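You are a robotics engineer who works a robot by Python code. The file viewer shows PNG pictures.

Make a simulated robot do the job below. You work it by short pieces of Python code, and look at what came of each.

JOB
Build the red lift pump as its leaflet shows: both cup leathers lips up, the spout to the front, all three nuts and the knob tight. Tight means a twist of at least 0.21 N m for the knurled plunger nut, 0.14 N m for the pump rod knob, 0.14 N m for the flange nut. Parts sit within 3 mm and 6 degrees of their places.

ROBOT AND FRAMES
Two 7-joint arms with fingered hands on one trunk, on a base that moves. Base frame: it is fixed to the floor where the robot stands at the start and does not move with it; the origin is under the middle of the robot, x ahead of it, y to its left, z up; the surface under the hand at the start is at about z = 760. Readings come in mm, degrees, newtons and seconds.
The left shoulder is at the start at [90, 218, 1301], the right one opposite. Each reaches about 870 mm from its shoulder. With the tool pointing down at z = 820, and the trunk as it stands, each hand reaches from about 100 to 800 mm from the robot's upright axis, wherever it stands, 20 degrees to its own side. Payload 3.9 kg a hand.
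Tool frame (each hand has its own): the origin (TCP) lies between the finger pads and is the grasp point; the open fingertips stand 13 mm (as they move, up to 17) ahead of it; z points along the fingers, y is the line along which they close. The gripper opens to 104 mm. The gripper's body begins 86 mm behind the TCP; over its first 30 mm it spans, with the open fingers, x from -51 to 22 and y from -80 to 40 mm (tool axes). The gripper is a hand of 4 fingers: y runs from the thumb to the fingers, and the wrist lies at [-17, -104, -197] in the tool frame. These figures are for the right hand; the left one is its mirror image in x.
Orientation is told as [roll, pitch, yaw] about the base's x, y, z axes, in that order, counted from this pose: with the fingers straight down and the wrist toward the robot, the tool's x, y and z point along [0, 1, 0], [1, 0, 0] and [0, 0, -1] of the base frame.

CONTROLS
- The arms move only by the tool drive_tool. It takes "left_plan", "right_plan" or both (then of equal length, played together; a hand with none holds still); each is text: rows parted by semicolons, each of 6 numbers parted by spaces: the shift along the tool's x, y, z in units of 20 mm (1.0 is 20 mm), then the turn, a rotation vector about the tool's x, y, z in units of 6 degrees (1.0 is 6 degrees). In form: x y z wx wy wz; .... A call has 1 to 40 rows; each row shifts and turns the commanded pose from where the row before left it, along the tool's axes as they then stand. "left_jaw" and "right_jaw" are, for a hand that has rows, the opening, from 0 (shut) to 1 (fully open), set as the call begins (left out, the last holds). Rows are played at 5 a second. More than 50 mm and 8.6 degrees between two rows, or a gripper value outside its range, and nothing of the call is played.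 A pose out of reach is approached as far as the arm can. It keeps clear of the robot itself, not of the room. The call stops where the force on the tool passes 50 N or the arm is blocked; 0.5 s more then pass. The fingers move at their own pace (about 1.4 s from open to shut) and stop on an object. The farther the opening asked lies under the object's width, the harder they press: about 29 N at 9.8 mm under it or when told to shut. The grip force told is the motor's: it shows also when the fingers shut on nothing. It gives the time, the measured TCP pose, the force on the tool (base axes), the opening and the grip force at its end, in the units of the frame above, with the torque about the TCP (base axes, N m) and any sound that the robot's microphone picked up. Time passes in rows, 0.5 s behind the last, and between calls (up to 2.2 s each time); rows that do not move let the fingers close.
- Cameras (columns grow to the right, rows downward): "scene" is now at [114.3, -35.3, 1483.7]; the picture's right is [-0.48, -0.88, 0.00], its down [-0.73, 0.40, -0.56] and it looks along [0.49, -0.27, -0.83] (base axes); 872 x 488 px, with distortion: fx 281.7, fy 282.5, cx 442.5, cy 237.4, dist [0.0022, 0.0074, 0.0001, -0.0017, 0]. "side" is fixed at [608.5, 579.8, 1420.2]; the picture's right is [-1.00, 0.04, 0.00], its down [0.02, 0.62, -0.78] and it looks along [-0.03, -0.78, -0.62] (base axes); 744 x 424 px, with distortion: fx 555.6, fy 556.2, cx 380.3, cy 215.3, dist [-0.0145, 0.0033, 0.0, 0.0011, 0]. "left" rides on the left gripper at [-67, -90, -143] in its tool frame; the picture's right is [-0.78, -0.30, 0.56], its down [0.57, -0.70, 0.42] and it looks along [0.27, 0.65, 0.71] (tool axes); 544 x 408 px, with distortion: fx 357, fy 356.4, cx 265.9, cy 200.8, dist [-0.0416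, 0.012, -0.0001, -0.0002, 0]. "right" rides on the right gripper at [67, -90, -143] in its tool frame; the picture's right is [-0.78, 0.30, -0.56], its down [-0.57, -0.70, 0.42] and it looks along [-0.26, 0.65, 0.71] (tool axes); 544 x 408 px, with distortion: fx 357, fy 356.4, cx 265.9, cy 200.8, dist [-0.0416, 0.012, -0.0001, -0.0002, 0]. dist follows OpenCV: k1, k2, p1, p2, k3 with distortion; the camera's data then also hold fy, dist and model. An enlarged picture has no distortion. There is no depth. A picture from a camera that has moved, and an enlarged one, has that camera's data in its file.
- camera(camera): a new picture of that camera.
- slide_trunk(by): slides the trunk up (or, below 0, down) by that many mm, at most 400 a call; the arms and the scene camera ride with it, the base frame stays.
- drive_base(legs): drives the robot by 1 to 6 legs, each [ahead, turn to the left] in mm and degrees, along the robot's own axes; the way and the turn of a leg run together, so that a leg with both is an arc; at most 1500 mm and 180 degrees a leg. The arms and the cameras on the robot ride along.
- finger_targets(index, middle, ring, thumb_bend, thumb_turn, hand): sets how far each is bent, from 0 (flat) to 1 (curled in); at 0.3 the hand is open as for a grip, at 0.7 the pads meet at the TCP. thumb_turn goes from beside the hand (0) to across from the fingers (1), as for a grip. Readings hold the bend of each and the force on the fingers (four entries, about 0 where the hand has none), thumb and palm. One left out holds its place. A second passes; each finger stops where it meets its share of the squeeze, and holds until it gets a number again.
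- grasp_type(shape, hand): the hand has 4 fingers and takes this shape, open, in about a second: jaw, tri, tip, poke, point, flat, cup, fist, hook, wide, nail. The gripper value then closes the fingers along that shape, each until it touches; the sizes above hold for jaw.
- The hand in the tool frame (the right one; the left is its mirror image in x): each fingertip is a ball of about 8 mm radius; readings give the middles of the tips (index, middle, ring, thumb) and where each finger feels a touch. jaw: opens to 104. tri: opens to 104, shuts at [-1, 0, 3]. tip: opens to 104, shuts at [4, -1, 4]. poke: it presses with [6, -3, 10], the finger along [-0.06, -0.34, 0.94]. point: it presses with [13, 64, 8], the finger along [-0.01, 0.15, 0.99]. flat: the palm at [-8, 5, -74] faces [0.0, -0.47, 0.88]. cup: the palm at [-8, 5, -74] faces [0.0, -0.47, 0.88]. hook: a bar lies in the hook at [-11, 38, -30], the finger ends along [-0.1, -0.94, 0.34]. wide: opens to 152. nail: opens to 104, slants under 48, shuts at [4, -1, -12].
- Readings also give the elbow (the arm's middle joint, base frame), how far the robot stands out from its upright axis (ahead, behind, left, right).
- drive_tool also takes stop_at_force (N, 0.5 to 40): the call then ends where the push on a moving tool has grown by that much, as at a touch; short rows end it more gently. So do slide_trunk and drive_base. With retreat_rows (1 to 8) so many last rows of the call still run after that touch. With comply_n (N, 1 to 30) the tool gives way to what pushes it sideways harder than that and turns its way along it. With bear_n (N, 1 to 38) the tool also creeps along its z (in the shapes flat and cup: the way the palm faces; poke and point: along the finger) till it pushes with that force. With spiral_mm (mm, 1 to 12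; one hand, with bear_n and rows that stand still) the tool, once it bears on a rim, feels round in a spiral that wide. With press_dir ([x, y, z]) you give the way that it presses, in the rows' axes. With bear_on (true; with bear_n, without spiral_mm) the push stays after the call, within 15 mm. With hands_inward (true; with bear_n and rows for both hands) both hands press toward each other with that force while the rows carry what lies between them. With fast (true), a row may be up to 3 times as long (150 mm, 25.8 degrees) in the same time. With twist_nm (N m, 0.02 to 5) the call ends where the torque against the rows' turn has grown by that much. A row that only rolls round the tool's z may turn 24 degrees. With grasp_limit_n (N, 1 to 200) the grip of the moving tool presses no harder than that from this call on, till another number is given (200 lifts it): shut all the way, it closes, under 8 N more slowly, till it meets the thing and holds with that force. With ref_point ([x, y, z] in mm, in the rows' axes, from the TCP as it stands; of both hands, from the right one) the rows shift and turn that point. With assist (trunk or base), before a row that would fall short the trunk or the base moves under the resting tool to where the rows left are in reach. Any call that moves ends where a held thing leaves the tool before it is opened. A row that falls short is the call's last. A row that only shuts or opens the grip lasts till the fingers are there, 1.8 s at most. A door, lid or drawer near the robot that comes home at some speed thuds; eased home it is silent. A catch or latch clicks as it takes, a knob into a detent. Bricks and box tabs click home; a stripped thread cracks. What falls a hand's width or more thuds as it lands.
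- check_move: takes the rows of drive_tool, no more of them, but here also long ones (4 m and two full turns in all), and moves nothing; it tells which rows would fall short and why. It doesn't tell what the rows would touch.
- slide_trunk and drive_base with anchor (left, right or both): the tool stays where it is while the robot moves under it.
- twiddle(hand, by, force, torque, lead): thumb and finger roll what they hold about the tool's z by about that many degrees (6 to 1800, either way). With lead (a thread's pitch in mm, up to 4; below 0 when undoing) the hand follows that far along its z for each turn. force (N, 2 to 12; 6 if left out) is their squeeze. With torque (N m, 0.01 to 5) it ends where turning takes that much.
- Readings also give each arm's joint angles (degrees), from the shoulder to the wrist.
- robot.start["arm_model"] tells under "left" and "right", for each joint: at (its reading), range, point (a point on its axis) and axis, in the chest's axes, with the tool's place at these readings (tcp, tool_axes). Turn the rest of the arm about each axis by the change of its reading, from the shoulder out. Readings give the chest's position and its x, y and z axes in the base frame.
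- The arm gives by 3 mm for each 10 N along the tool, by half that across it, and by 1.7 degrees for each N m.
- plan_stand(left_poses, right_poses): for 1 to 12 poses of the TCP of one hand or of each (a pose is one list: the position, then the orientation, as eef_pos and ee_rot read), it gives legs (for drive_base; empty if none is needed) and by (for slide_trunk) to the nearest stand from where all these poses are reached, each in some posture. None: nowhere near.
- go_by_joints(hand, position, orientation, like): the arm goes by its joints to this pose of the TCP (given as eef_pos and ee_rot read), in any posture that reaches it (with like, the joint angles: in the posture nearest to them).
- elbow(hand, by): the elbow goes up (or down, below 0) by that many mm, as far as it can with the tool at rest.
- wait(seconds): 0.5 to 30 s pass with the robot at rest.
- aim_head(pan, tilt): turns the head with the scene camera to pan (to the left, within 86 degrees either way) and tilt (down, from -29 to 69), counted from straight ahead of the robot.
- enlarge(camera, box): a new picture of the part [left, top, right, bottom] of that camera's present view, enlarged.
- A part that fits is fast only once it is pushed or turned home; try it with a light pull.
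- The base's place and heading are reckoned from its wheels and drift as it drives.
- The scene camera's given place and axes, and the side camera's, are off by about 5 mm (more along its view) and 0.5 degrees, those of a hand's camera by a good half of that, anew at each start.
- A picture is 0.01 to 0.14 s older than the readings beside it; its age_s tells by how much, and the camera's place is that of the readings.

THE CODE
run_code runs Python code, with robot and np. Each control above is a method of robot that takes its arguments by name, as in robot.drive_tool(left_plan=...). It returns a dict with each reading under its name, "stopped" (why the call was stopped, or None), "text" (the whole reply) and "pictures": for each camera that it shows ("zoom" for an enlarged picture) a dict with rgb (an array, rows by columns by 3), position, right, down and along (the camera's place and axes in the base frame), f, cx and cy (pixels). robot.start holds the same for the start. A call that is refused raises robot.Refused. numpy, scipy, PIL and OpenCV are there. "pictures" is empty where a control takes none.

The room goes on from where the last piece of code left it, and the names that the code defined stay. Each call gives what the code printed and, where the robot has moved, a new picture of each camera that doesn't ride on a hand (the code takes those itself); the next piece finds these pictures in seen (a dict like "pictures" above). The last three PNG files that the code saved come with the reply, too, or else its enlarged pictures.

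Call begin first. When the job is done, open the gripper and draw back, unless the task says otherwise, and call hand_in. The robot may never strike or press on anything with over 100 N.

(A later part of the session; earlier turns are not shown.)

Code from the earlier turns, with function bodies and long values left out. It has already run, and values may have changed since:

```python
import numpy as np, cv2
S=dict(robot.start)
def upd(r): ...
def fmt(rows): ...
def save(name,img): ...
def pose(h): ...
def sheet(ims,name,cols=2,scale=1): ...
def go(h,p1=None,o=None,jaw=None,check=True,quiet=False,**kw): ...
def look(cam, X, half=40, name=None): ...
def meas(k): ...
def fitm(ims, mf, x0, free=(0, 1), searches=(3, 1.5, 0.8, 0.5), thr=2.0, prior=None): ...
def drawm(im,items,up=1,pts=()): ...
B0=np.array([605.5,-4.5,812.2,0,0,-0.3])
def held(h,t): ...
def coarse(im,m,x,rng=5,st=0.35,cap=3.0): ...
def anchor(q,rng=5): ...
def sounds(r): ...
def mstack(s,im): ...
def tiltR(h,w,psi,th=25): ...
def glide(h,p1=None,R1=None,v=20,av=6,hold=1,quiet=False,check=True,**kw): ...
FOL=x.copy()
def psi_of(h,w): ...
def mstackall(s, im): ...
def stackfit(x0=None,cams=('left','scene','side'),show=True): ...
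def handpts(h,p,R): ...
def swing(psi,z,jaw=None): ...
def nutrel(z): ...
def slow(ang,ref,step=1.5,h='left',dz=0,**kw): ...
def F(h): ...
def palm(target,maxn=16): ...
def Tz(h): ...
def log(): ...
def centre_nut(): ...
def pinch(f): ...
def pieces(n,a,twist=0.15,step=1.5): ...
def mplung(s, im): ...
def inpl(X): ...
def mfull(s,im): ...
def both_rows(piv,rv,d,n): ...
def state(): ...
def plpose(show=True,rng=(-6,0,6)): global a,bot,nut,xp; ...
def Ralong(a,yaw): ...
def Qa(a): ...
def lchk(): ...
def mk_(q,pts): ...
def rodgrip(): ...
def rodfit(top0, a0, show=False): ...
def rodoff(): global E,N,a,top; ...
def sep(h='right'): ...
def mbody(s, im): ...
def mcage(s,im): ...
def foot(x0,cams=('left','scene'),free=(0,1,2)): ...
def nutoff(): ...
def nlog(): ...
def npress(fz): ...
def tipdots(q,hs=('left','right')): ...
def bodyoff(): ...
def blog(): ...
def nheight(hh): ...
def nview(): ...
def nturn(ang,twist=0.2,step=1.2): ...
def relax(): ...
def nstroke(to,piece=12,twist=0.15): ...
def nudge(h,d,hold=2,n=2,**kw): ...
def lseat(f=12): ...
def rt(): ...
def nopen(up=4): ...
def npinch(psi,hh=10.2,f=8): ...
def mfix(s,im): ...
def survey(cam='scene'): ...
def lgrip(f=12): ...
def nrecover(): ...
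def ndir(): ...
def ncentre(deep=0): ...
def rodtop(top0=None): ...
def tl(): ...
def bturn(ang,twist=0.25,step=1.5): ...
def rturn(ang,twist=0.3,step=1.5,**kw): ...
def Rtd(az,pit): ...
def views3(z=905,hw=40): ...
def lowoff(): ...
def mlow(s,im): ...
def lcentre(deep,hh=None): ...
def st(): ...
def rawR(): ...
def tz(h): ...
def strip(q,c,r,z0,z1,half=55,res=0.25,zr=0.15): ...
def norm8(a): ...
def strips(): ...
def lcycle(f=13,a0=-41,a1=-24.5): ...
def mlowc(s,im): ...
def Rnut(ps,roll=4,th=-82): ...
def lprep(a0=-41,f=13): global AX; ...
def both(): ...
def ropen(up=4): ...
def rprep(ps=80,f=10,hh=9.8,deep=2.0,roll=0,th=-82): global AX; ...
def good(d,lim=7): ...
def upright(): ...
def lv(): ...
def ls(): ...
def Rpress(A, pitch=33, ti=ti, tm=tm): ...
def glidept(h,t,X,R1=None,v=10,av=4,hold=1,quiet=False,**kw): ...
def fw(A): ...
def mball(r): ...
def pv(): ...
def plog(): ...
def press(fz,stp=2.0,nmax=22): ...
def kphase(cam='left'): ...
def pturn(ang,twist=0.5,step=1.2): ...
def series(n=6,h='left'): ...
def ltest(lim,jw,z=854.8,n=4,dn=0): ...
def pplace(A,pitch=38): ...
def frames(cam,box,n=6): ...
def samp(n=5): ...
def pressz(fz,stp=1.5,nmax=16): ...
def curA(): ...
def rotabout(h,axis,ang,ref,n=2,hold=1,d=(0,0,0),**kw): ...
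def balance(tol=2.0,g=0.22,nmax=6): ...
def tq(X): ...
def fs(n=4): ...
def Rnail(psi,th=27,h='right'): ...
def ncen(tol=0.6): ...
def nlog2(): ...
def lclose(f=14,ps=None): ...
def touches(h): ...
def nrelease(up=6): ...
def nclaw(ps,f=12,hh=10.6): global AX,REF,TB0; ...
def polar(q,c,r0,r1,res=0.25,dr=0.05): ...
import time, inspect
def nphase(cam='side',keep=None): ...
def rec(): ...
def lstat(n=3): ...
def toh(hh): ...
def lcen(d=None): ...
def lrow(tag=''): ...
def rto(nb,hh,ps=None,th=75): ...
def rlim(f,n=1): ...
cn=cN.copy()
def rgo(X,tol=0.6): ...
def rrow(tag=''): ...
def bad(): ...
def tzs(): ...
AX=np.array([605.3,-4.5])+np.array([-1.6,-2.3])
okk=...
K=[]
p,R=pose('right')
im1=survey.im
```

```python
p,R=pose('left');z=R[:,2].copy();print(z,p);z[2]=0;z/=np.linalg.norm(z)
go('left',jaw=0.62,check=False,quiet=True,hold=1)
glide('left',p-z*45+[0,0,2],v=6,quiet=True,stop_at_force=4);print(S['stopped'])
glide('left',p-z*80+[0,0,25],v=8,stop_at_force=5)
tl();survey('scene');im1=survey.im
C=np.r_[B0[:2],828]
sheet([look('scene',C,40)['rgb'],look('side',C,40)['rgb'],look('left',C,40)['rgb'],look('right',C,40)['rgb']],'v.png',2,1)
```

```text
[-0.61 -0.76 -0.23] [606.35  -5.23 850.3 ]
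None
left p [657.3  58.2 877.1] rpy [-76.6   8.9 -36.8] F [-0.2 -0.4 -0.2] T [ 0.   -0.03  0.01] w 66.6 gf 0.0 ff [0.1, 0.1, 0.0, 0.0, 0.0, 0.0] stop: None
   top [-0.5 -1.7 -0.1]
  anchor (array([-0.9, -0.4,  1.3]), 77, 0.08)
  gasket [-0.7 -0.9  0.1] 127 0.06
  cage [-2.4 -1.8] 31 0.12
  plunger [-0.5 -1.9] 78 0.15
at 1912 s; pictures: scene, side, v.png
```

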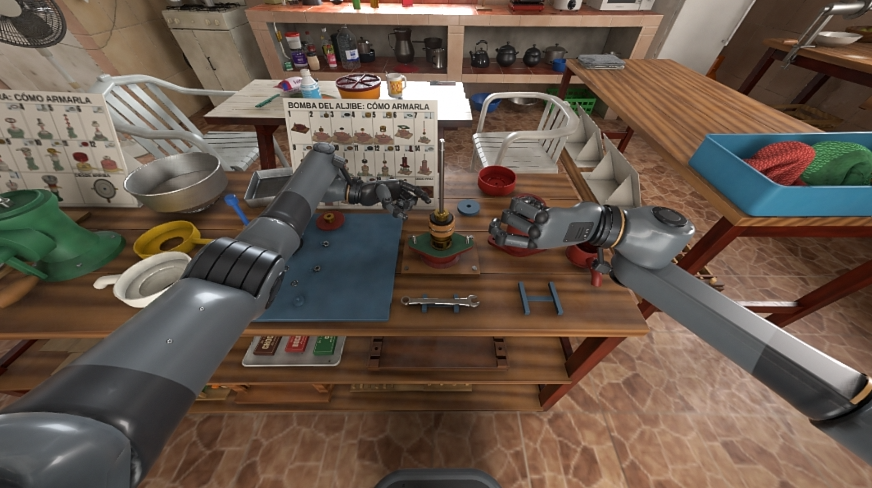

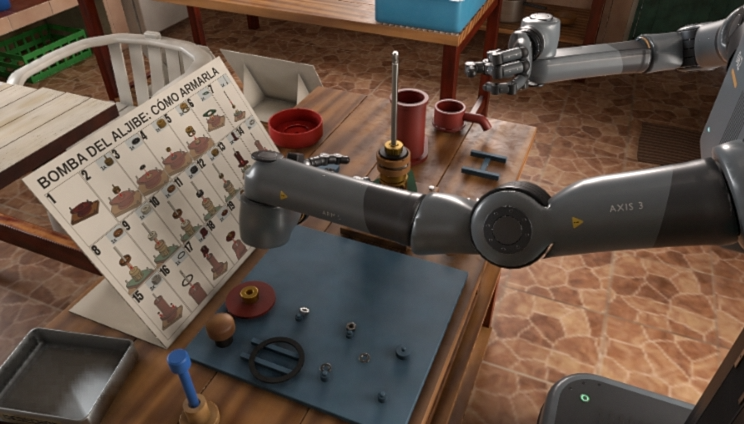

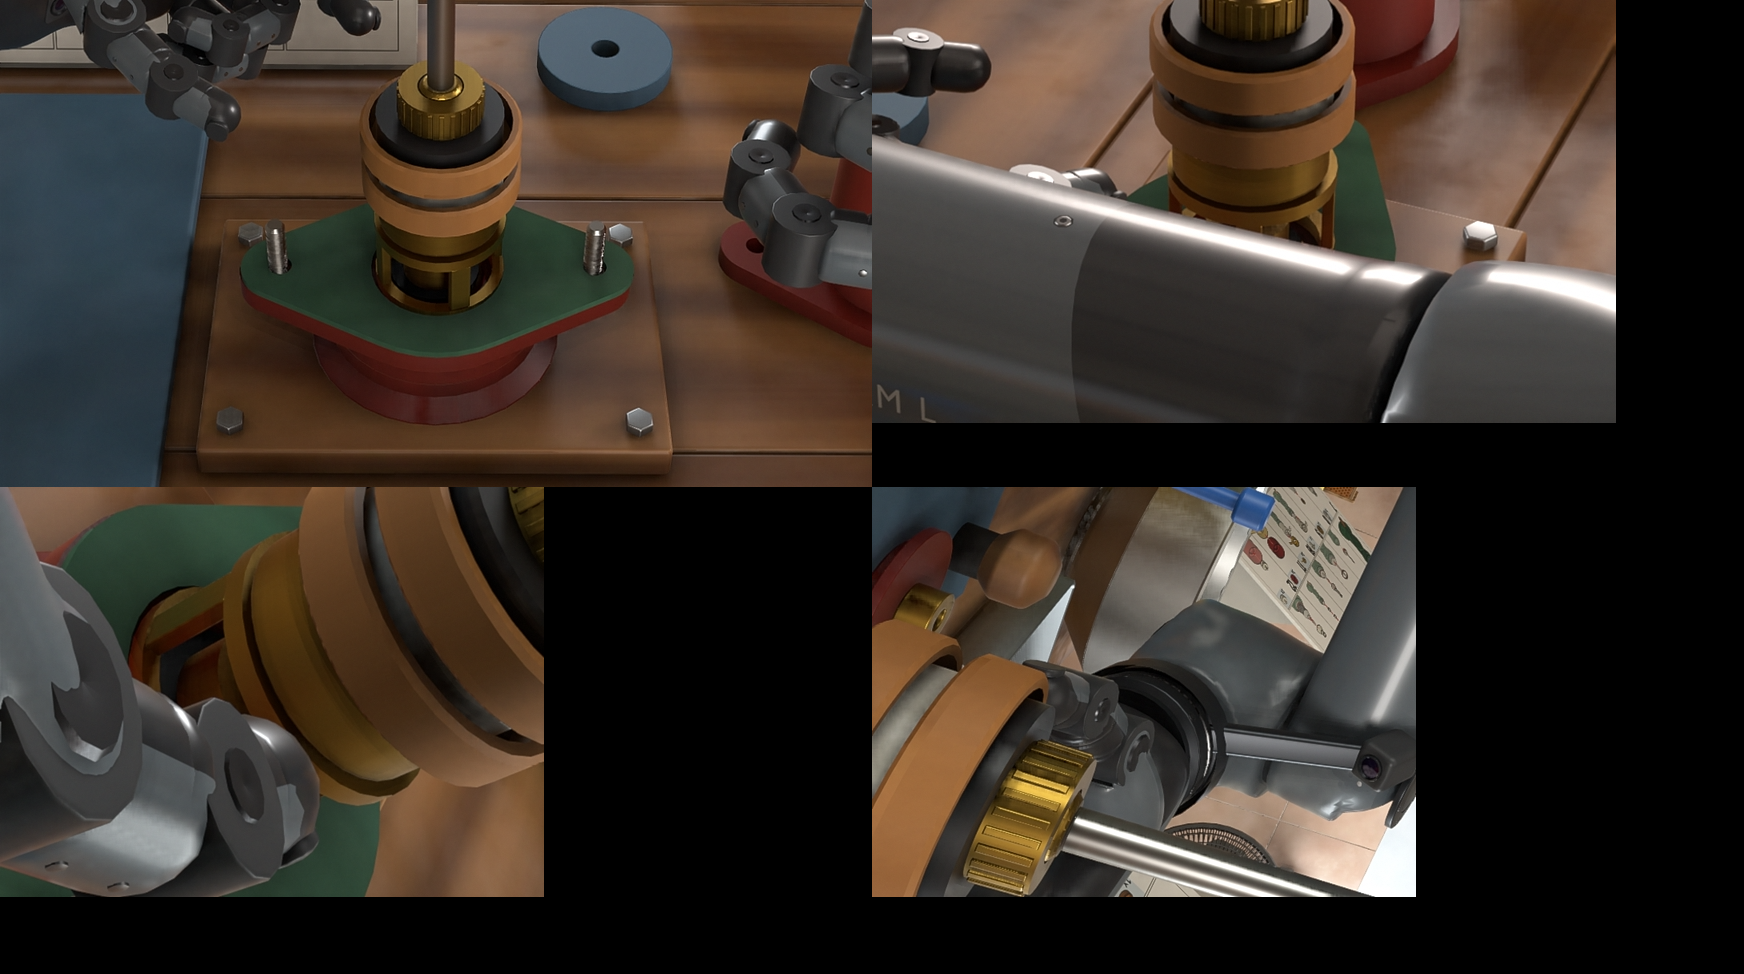

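```python
p,R=pose('left');glide('left',p+[-10,40,70],v=15,quiet=True)
glide('left',[560,230,1040],tiltR('left',47.6,-30,45)[0],v=25);print(S['left_joint angles'],S['left_elbow'])
R2=Rnail(125,-68);print((np.array([545,-45,880.])+R2@[67,-90,-143]).round())
glide('right',[535,-60,930],R2,v=20,quiet=True)
glide('right',[545,-45,880],R2,v=10,stop_at_force=5)
q=look('right',np.r_[B0[:2],828],34);q2=look('side',np.r_[B0[:2],828],34)
sheet([q['rgb'],q2['rgb']],'v.png',2,1.3)
```

```text
left p [ 559.6  229.1 1040.2] rpy [-44.6   6.  -23.1] F [-0.9 -0.1 -0.4] T [-0.02 -0.01  0.01] w 66.6 gf 0.1 ff [0.0, 0.1, 0.0, 0.1, 0.1, 0.1] stop: None
[33.4, 53.6, 2.4, 101.4, 98.2, -89.8, 29.1] [390.6, 309.7, 1001.0]
[ 456. -202.  858.]
right p [544.9 -46.2 879.2] rpy [-67.3  -9.9 120.9] F [0.1 0.6 0.9] T [-0.01 -0.03  0.04] w 46.2 gf 0.2 ff [0.0, 0.1, 0.0, 0.0, 0.0, 0.1] stop: None
at 1921 s; pictures: scene, side, v.png
```

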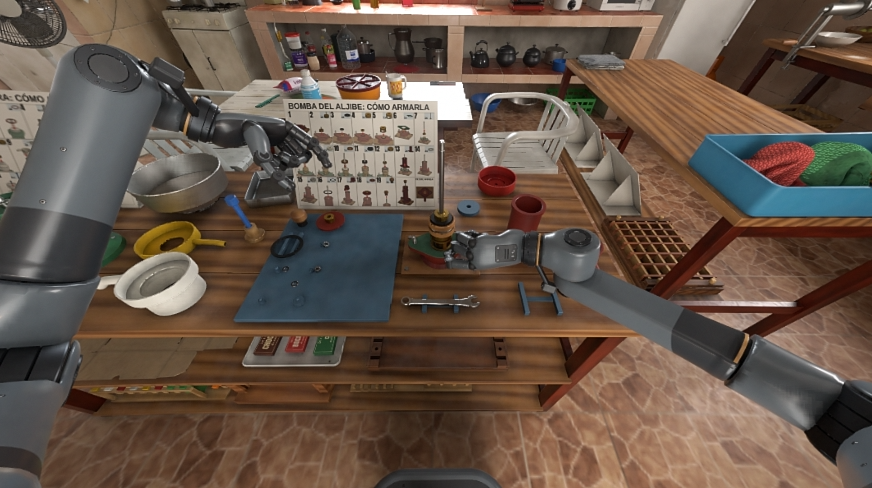

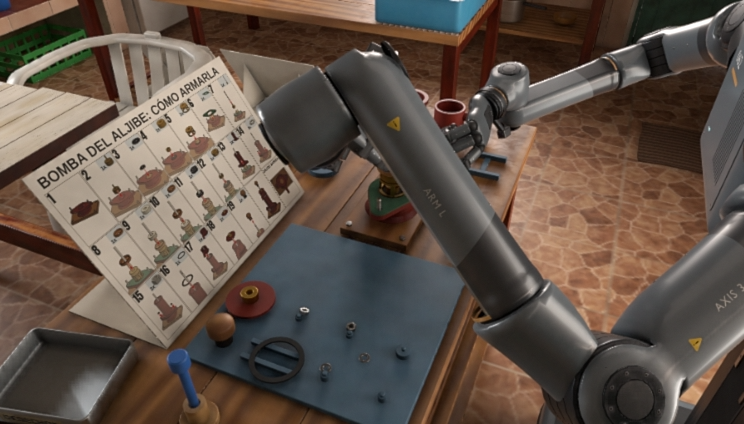

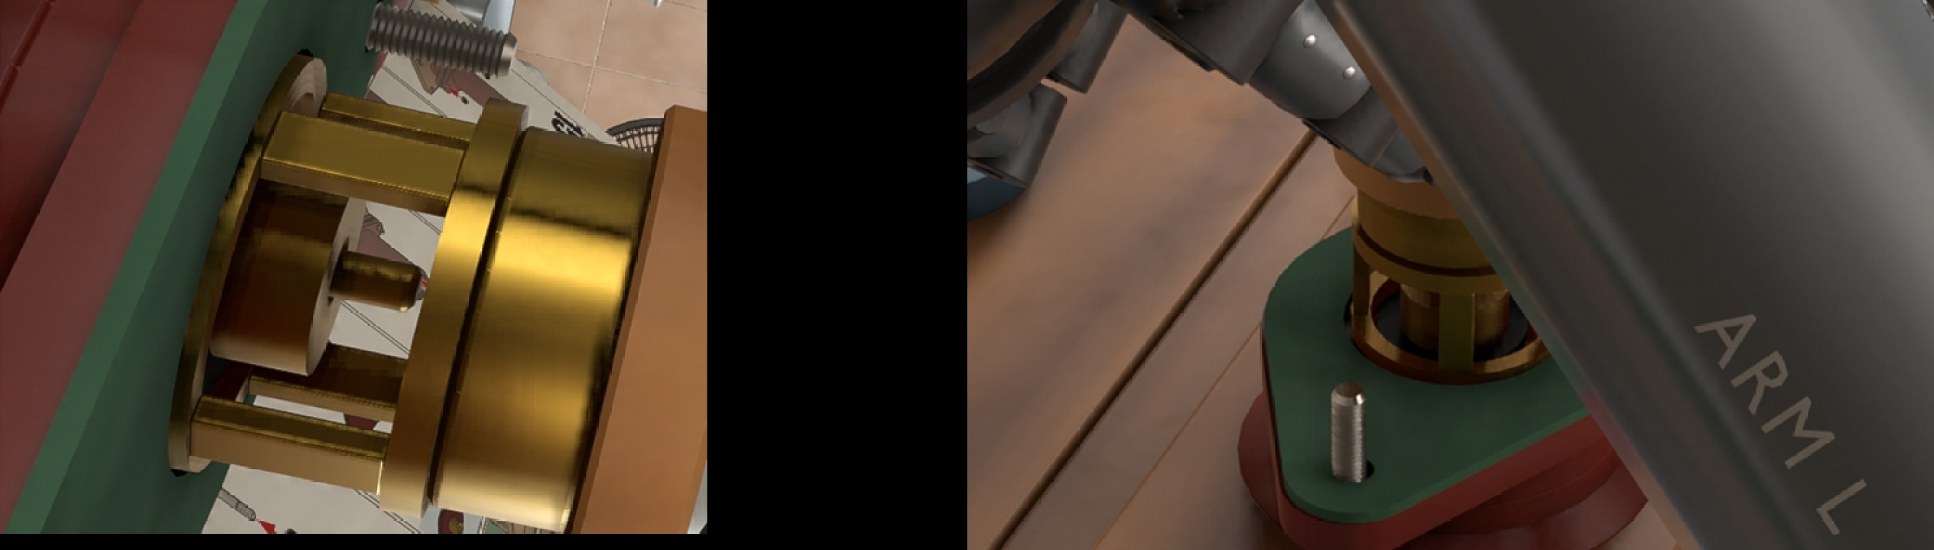

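```python
glide('right',[520,-80,950],R2,v=15,quiet=True)
glide('right',[470,-150,1020],Rnail(132,-85),v=20,quiet=True)
def pill():
    y,g,gs=survey('scene');q=anchor(look('scene',np.r_[B0[:2],830],40));strip.an=180
    s=strip(q,np.r_[g[:2],0],25.0,818,838,half=70,res=0.2,zr=0.15);s=cv2.convertScaleAbs(s,alpha=1.8)
    for a in(-45,0,45): cv2.line(s,(int((a+70)/0.2),0),(int((a+70)/0.2),15),(0,255,0),1)
    return y,g,gs,s
y,g,gs,s=pill();save('s.png',cv2.resize(s,None,fx=2,fy=2))
L=look('scene',[860,330,960],70)
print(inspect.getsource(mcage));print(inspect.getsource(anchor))
save('l.png',L['rgb'])
```

```text
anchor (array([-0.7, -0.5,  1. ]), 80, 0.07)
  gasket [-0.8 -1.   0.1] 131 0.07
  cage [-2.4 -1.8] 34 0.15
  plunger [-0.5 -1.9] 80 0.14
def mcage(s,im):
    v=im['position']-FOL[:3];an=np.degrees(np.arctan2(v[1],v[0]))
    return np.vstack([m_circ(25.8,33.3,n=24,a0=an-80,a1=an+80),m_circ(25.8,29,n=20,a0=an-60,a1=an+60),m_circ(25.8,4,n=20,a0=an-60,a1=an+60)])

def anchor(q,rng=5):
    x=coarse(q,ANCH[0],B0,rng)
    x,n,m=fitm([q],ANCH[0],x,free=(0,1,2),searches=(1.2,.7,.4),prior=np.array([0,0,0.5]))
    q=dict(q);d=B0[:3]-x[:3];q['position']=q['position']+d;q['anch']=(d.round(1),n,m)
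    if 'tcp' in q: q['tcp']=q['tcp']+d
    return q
at 1926 s; pictures: scene, side, s.png, l.png
```

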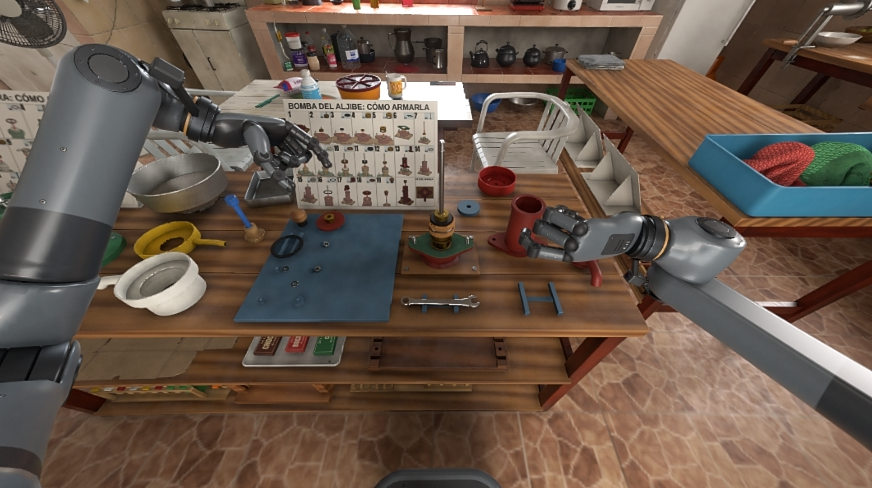

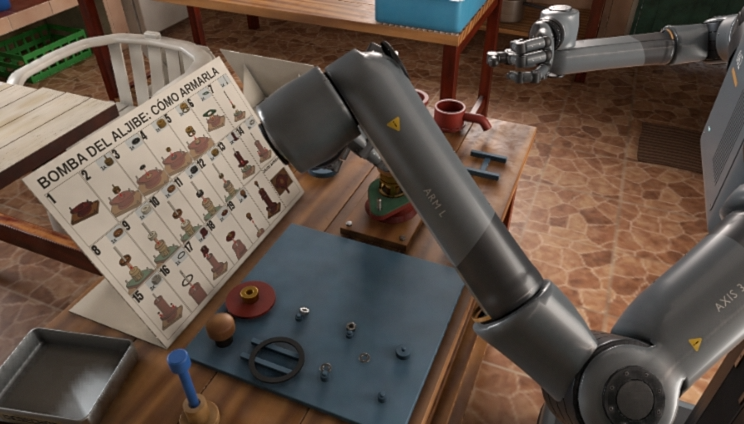

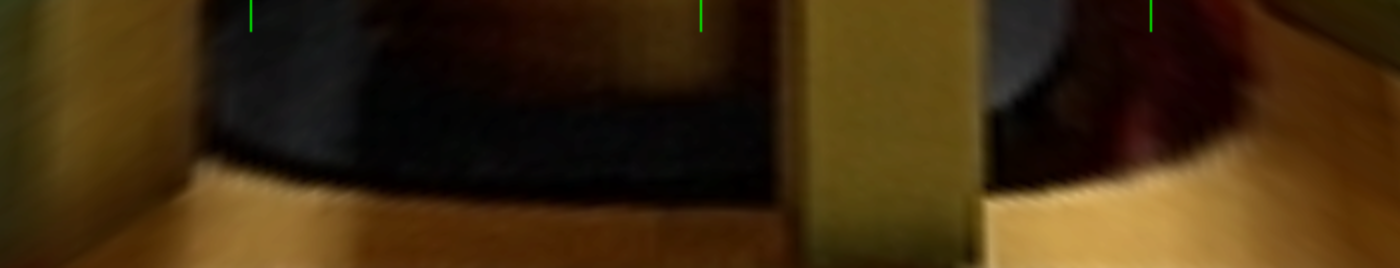

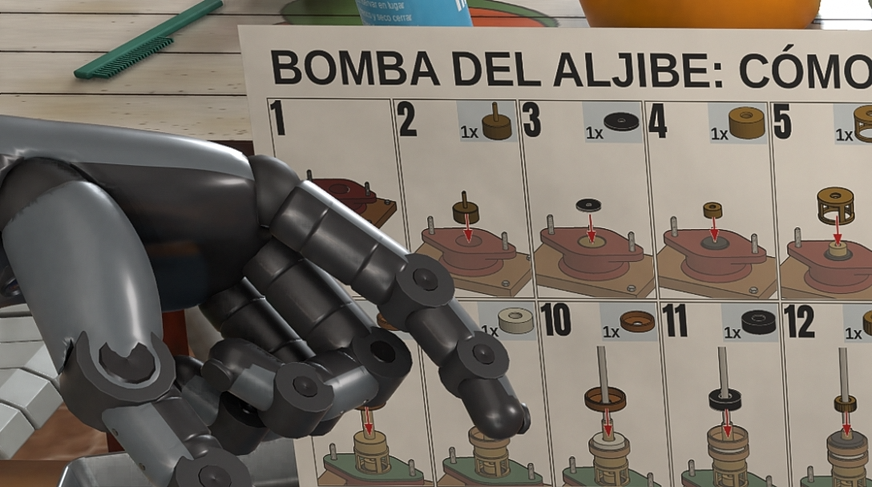

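```python
Rc,cc=tiltR('left',51.6,-47,55);CG=np.array([603.0,-7.2,843.0]);bk=fw(43)
go('left',jaw=0.66,check=False,quiet=True,hold=1)
glidept('left',cc,CG+bk*110+[0,0,80],Rc,v=25,av=5)
glidept('left',cc,CG+bk*55+[0,0,12],Rc,v=12,stop_at_force=4)
glidept('left',cc,CG+bk*14+[0,0,1],Rc,v=5,stop_at_force=2.5)
print(S['left_finger forces']);tl()
sheet([tipdots(look(c,CG,55),('left',)) for c in('scene','side','left')],'v.png',2,0.9)
```

```text
at [679.3  71.8 924.5] F [-0.5 -0.4 -0.8] [74.1, 19.8, -13.0, 22.3, 88.2, -89.9, -12.2] 
  at [643.9  27.9 855.8] F [-0.5 -0.  -0.1] [55.6, 19.4, -17.5, 49.7, 88.8, -83.4, -2.5] 
  at [613.1   4.3 843.3] F [-0.9  1.   0.1] [47.3, 19.3, -18.9, 64.0, 86.6, -80.8, 4.2] 
[0.1, 0.0, 0.0, 0.1, 0.0, 0.1]
   top [-0.5 -1.7 -0. ]
at 1937 s; pictures: scene, side, v.png
```

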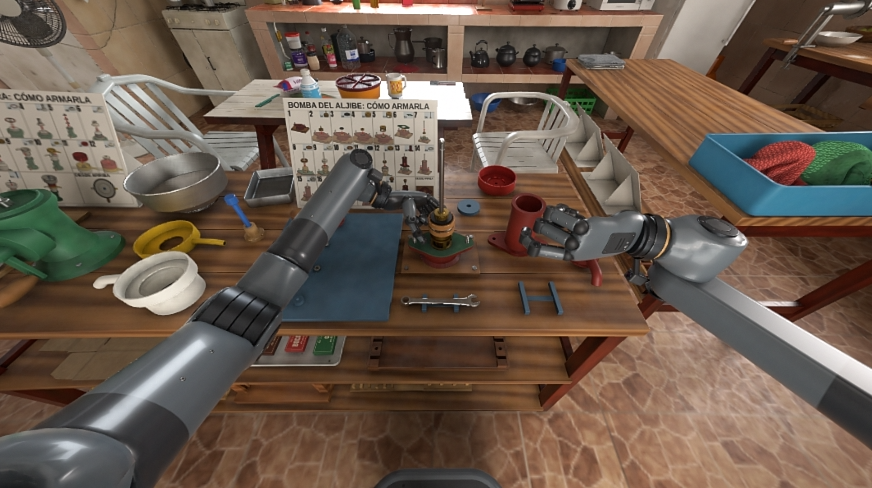

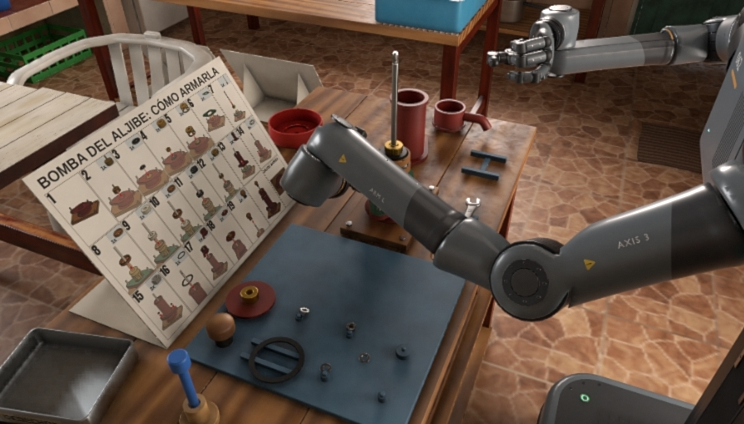

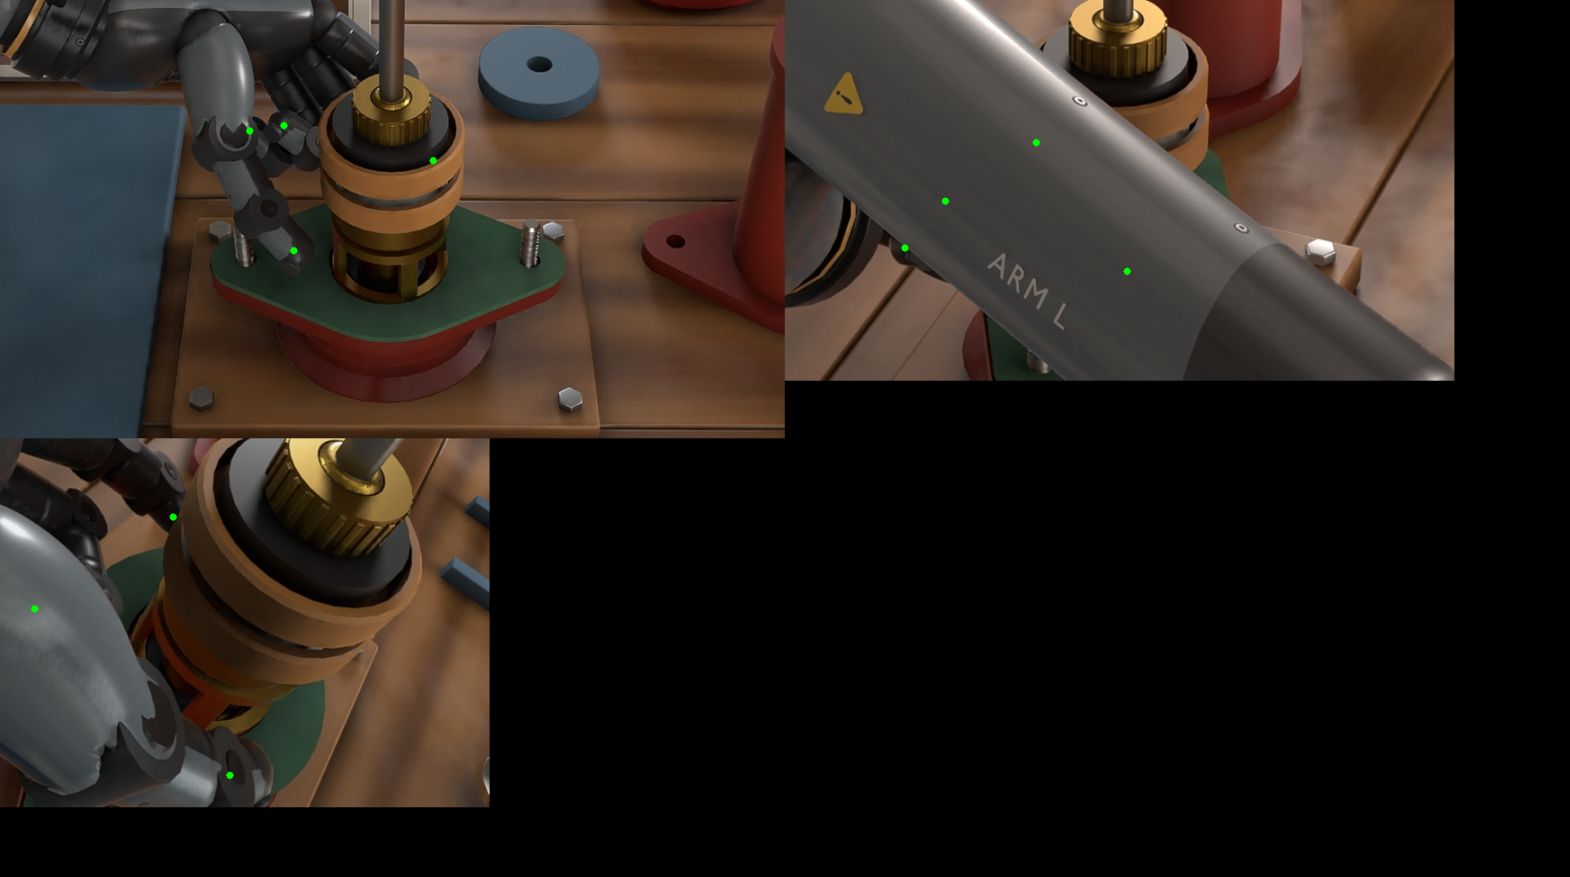

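```python
def lto(X,t,tol=0.7):
    for k in range(5):
        e=X-held('left',t)
        if np.linalg.norm(e)<tol: break
        f=nudge('left',e*0.8,n=max(2,int(np.linalg.norm(e)/2)),hold=1)
        if np.linalg.norm(f)>2.5: break
def lrow2(tag=''):
    p,R=pose('left');ff=S['left_finger forces']
    print('  ',tag,'psi %.1f'%psi_of('left',51.6),'c',held('left',cc).round(1),'F',F('left').round(1),'Tz',tz('left'),'ff',ff,'w',S['left_gripper_width'],[(p+R@t-np.r_[B0[:2],843.3]).round(1).tolist() for t in touches('left')])
go('left',jaw=0.56,check=False,quiet=True,hold=1)
glidept('left',cc,CG+bk*3+[0,0,0.5],Rc,v=3,stop_at_force=2.5);lto(CG-bk*0.5+[0,0,0.3],cc);lrow2('open')
go('left',jaw=0.3,check=False,quiet=True,hold=3,grasp_limit_n=4);lrow2('4N');tl()
sheet([tipdots(look(c,CG,45),('left',)) for c in('scene','left')],'v.png',2,1)
```

```text
at [606.4  -5.1 844.4] F [ 0.1 -0.1  0.2] [45.6, 19.0, -19.2, 67.3, 85.9, -79.9, 6.1] 
   open psi -46.9 c [602.9  -8.  843.6] F [-0.3  0.3  0.2] Tz 0.01 ff [0.1, 0.4, 0.0, 0.0, 0.0, 0.1] w 58.2 [[20.6, 15.2, 5.5]]
   4N psi -46.9 c [602.   -9.3 843.2] F [ 0.8 -0.9  0.3] Tz 0.03 ff [4.1, 0.0, 0.0, 0.0, 2.7, 0.0] w 46.2 [[14.3, -23.2, -0.2], [-20.0, 13.4, 0.5]]
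   top [-0.5 -1.6 -0. ]
at 1945 s; pictures: scene, side, v.png
```

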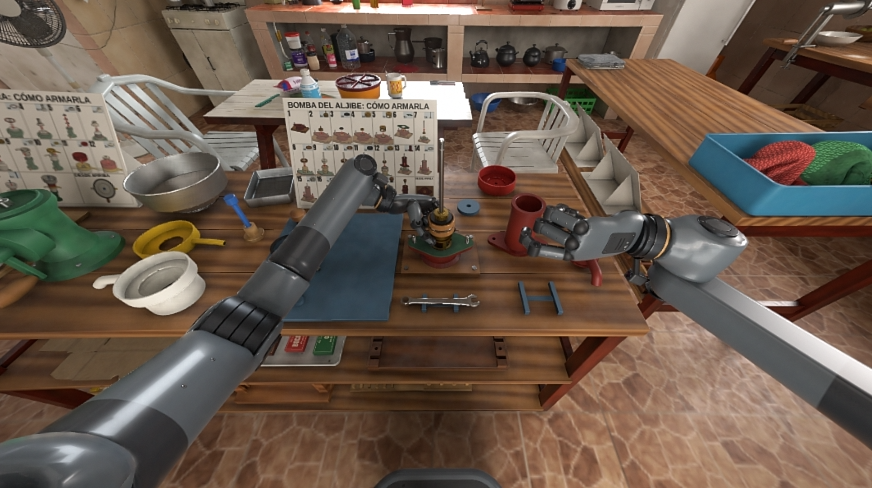

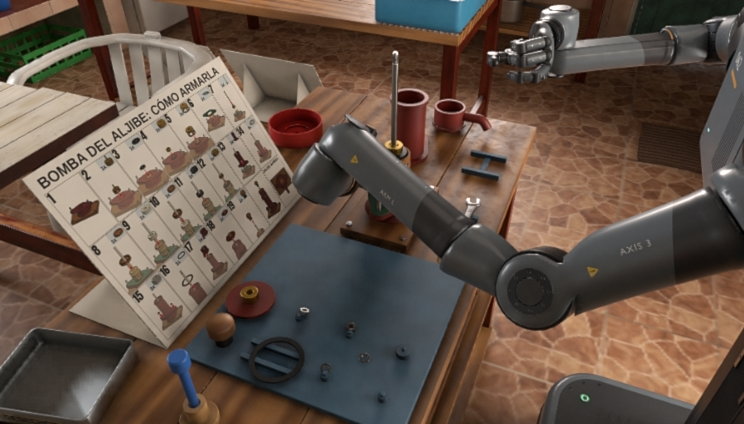

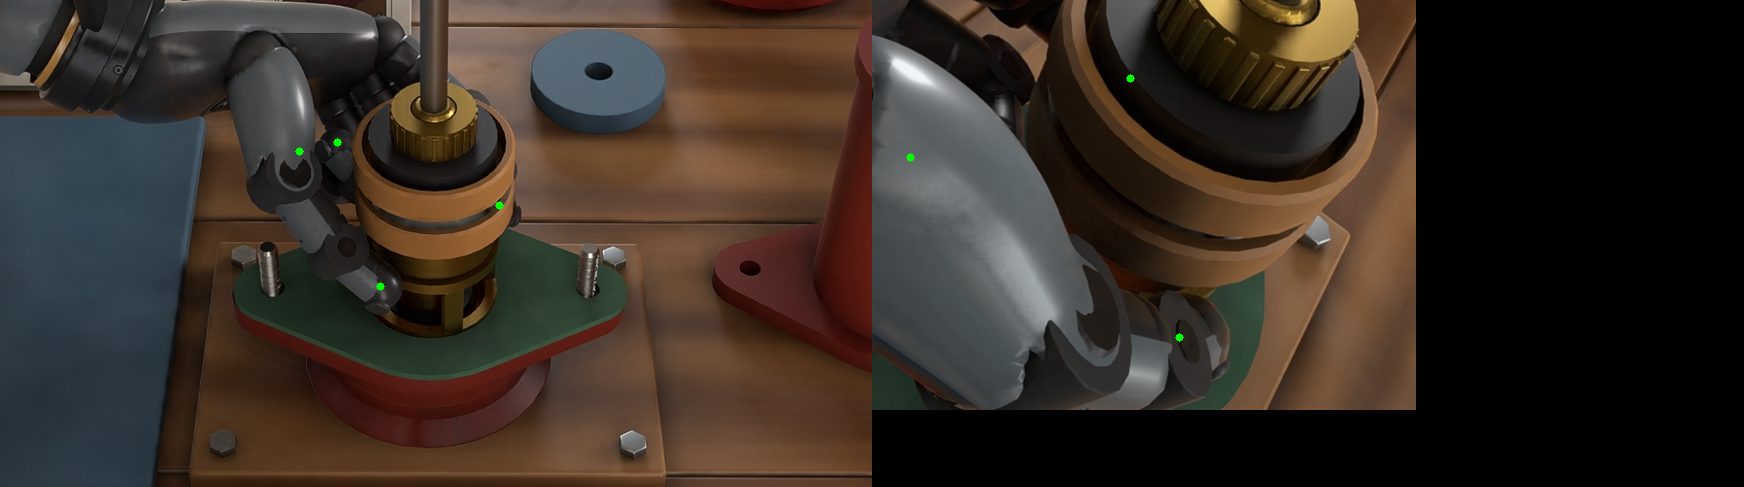

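```python
upd(robot.drive_tool(left_plan=fmt([np.zeros(6)]),grasp_limit_n=8));lrow2('8N')
p,R=pose('left');RC=R.T@(np.r_[CG[:2],843.3]-p)
for k in range(3):
    r=rotabout('left',[0,0,1],8.6,RC,n=4,hold=1,d=(0.8,0.6,0),twist_nm=0.3);lrow2('turn');d=tl()
    if r['stopped'] or np.linalg.norm(d[:2])>6 or S['left_gripper_width']<38: print('stop',r['stopped']);break
y,g,gs,s=pill();save('s.png',cv2.resize(s,None,fx=2,fy=2));save('v.png',survey.im)
```

```text
8N psi -46.9 c [601.9  -9.3 843.2] F [ 0.6 -1.8 -0.1] Tz -0.05 ff [8.1, 0.0, 0.0, 0.0, 6.3, 0.0] w 45.3 [[15.3, -22.3, -0.2], [-19.5, 13.7, -0.5]]
   turn psi -38.6 c [603.2  -8.4 844.1] F [-2.  -1.7  2.5] Tz 0.04 ff [6.2, 0.0, 0.0, 0.0, 7.0, 0.1] w 37.6 [[16.5, -17.6, 0.8], [-20.9, 12.7, 1.0]]
   top [ 0.5  1.2 -0.1]
stop None
  anchor (array([-0.8, -0.4,  1.2]), 81, 0.08)
  gasket [-0.3  0.8 -0.4] 43 0.16
  cage [-0.8  2.1] 23 0.2
  plunger [0.4 1.3] 76 0.13
at 1948 s; pictures: scene, side, s.png, v.png
```

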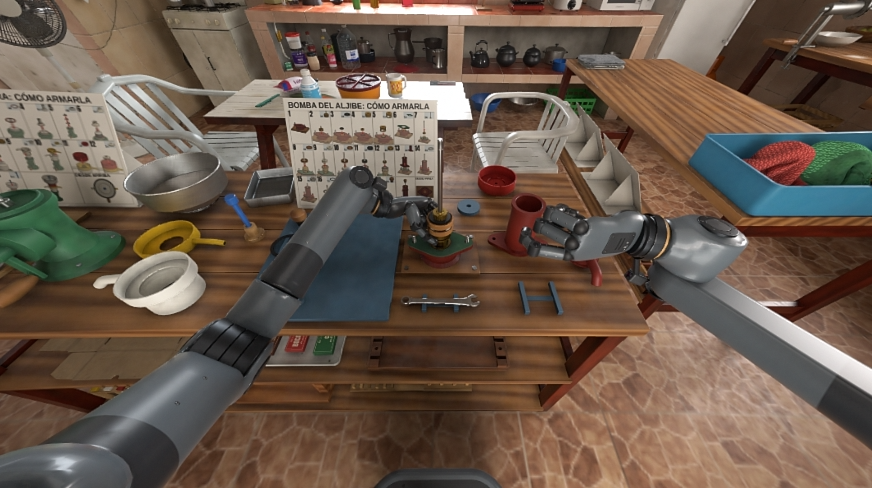

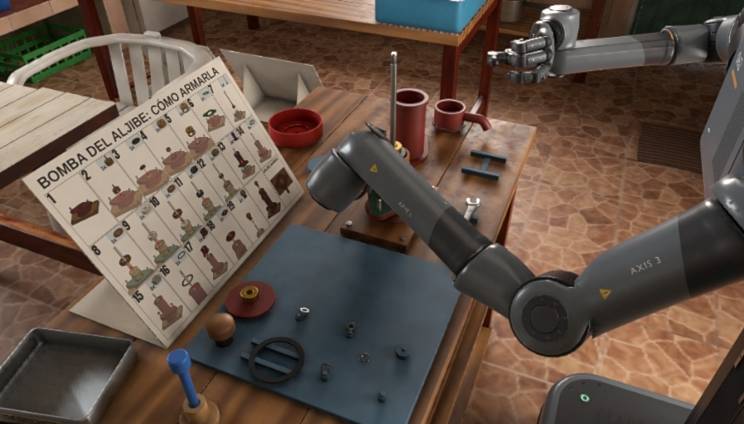

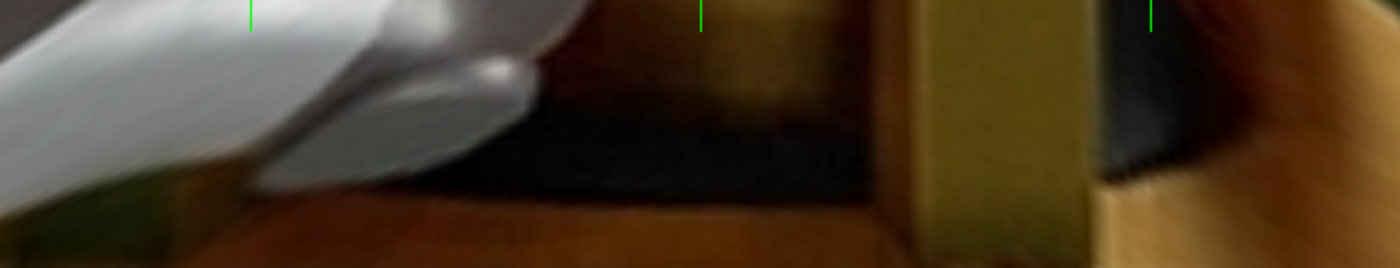

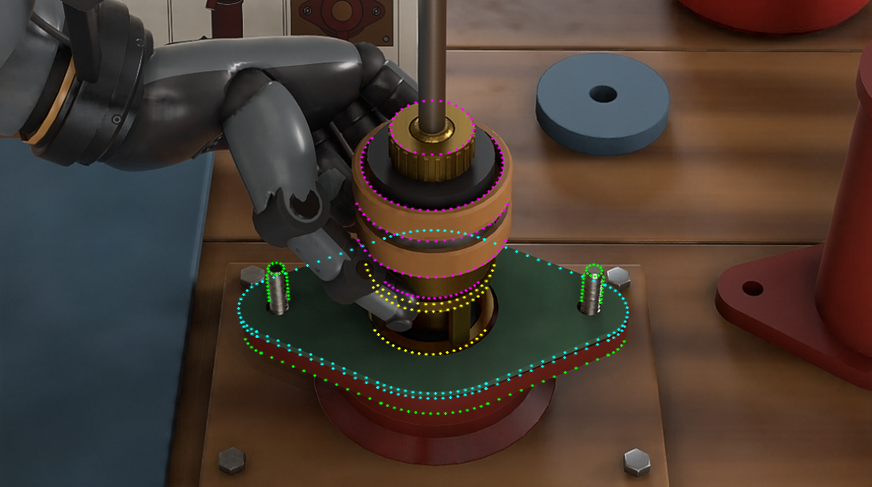

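```python
def cagestep(g,ang,shift,bias=0.0,f=6,ps=None):
    go('left',jaw=0.56,check=False,quiet=True,hold=2)
    ps=psi_of('left',51.6) if ps is None else ps;bk=fw(ps+90)
    X=np.r_[np.array([605.4,-5.4])+(g-B0)[:2],843.2]
    glidept('left',cc,X+bk*2,tiltR('left',51.6,ps,55)[0],v=3,av=3,stop_at_force=3,quiet=True);lto(X+bk*(0.8+bias),cc);lrow2('open')
    go('left',jaw=0.3,check=False,quiet=True,hold=2,grasp_limit_n=f);lrow2('shut')
    p,R=pose('left');RC=R.T@(X-p)
    r=rotabout('left',[0,0,1],ang,RC,n=max(2,int(abs(ang)/2.5)),hold=1,d=(shift[0],shift[1],0),twist_nm=0.3);lrow2('turn')
    go('left',jaw=0.56,check=False,quiet=True,hold=2);tl()
    y,g,gs,s=pill();save('s.png',cv2.resize(s,None,fx=2,fy=2));save('v.png',survey.im);return y,g,gs
y,g,gs=cagestep(g,13,(0.8,-2.0),ps=-45)
```

```text
open psi -45.1 c [604.7  -0.8 844.2] F [0.2 1.4 0.4] Tz -0.0 ff [0.0, 0.1, 0.1, 0.1, 0.0, 0.0] w 59.3 []
   shut psi -45.2 c [604.4  -3.3 843.7] F [ 0.  -1.   0.2] Tz -0.06 ff [5.7, 0.1, 0.0, 0.1, 4.2, 0.0] w 42.1 [[17.8, -15.6, 0.5], [-17.8, 20.4, 0.9]]
   turn psi -32.5 c [605.6  -6.4 843. ] F [-0.2 -3.9  0.7] Tz -0.07 ff [7.8, 0.1, 0.0, 0.0, 5.0, 0.0] w 37.5 [[22.0, -15.3, -0.2], [-21.0, 11.8, -1.5]]
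   top [ 1.4  1.1 -0.1]
  anchor (array([-0.9, -0.4,  1.2]), 77, 0.09)
  gasket [0.4 1.  0.1] 128 0.06
  cage [4.7 2. ] 18 0.31
  plunger [1.3 1.2] 81 0.13
at 1960 s; pictures: scene, side, s.png, v.png
```

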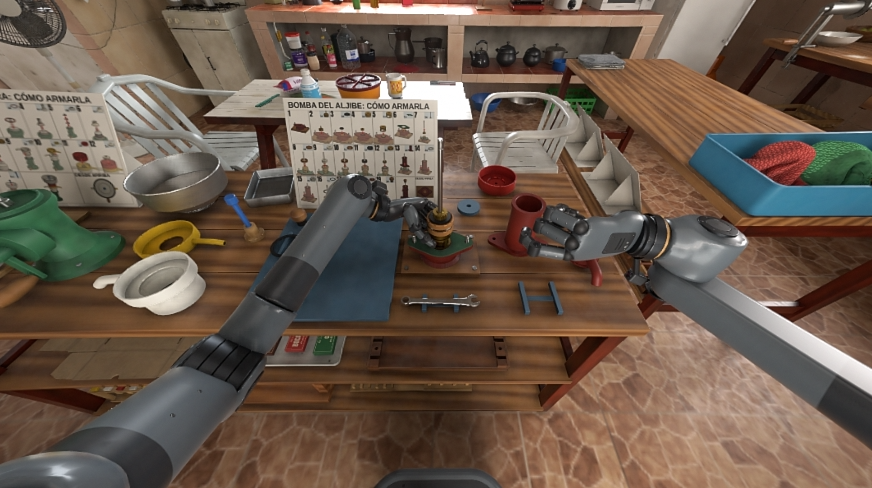

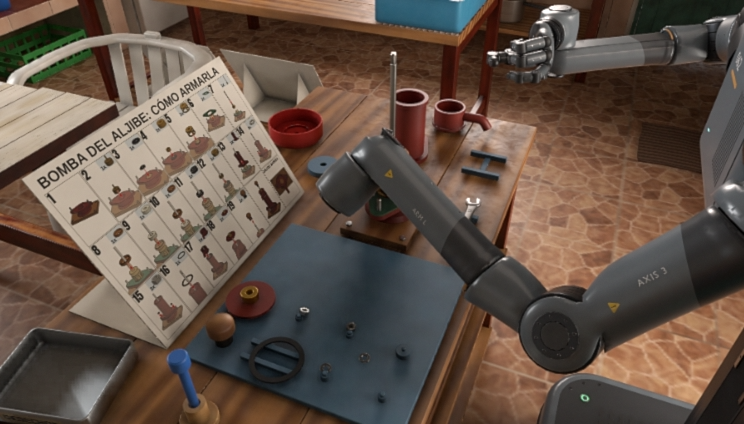

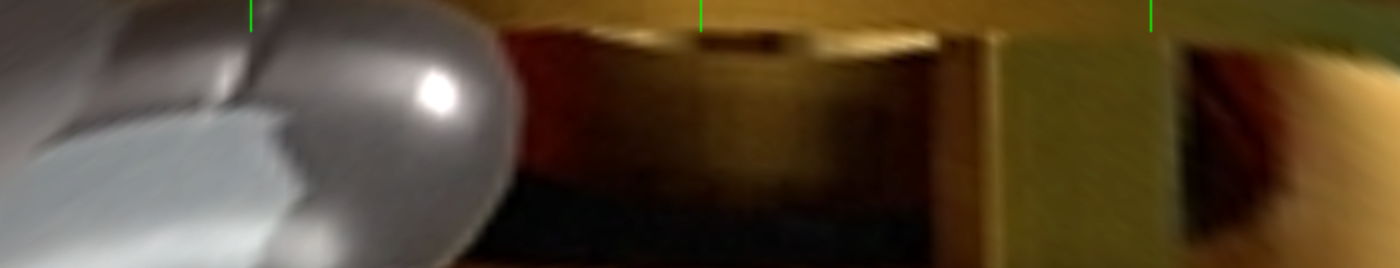

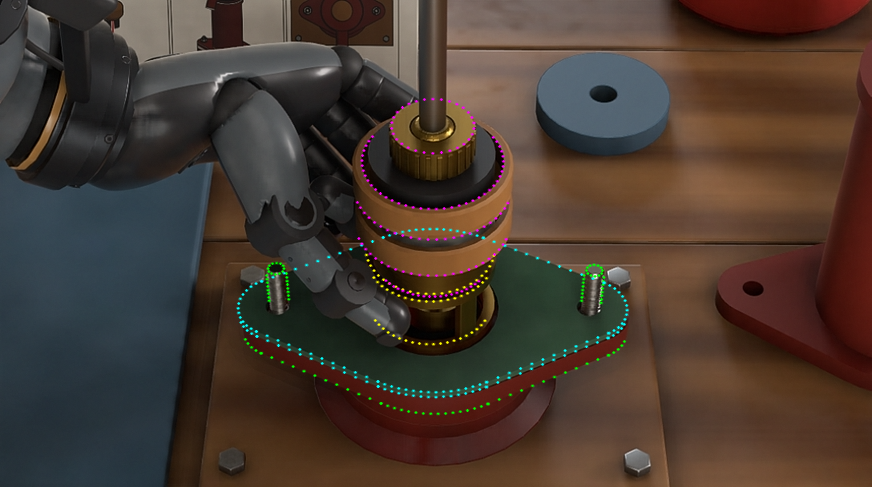

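```python
bk=fw(psi_of('left',51.6)+90)
glidept('left',cc,held('left',cc)+bk*50+[0,0,14],v=6,stop_at_force=3,quiet=True)
def pill():
    q=anchor(look('scene',np.r_[B0[:2],852],72))
    gs,n,m=fitm([q],mstack,coarse(q,mstack,B0,3,0.3),free=(0,1,5),searches=(1,.5));print('  gasket',(gs-B0).round(1)[[0,1,5]],n,m)
    y,n,m=fitm([q],mbody,coarse(q,mbody,np.r_[B0[:2],845.5],5,0.3),searches=(1,.5));print('  plunger',(y-B0).round(1)[:2],n,m)
    g,n,m=fitm([q],mcage,coarse(q,mcage,np.r_[y[:2],812.2],2.2,0.3),searches=(1,.5));print('  cage',(g-B0).round(1)[:2],n,m)
    survey.im=drawm(q,[(mcage,g)])[120:400,290:590];strip.an=180
    s=strip(q,np.r_[g[:2],0],25.0,818,838,half=70,res=0.2,zr=0.15);s=cv2.convertScaleAbs(s,alpha=1.8)
    for a in(-45,0,45): cv2.line(s,(int((a+70)/0.2),0),(int((a+70)/0.2),15),(0,255,0),1)
    save('s.png',cv2.resize(s,None,fx=2,fy=2));save('v.png',cv2.resize(np.hstack([survey.im,q['rgb'][120:400,290:590]]),None,fx=2.5,fy=2.5,interpolation=cv2.INTER_CUBIC))
    return y,g,gs
y,g,gs=pill()
```

```text
gasket [0.4 0.9 0.1] 131 0.05
  plunger [1.3 1.1] 84 0.15
  cage [0.5 1.6] 19 0.34
at 1963 s; pictures: scene, side, s.png, v.png
```

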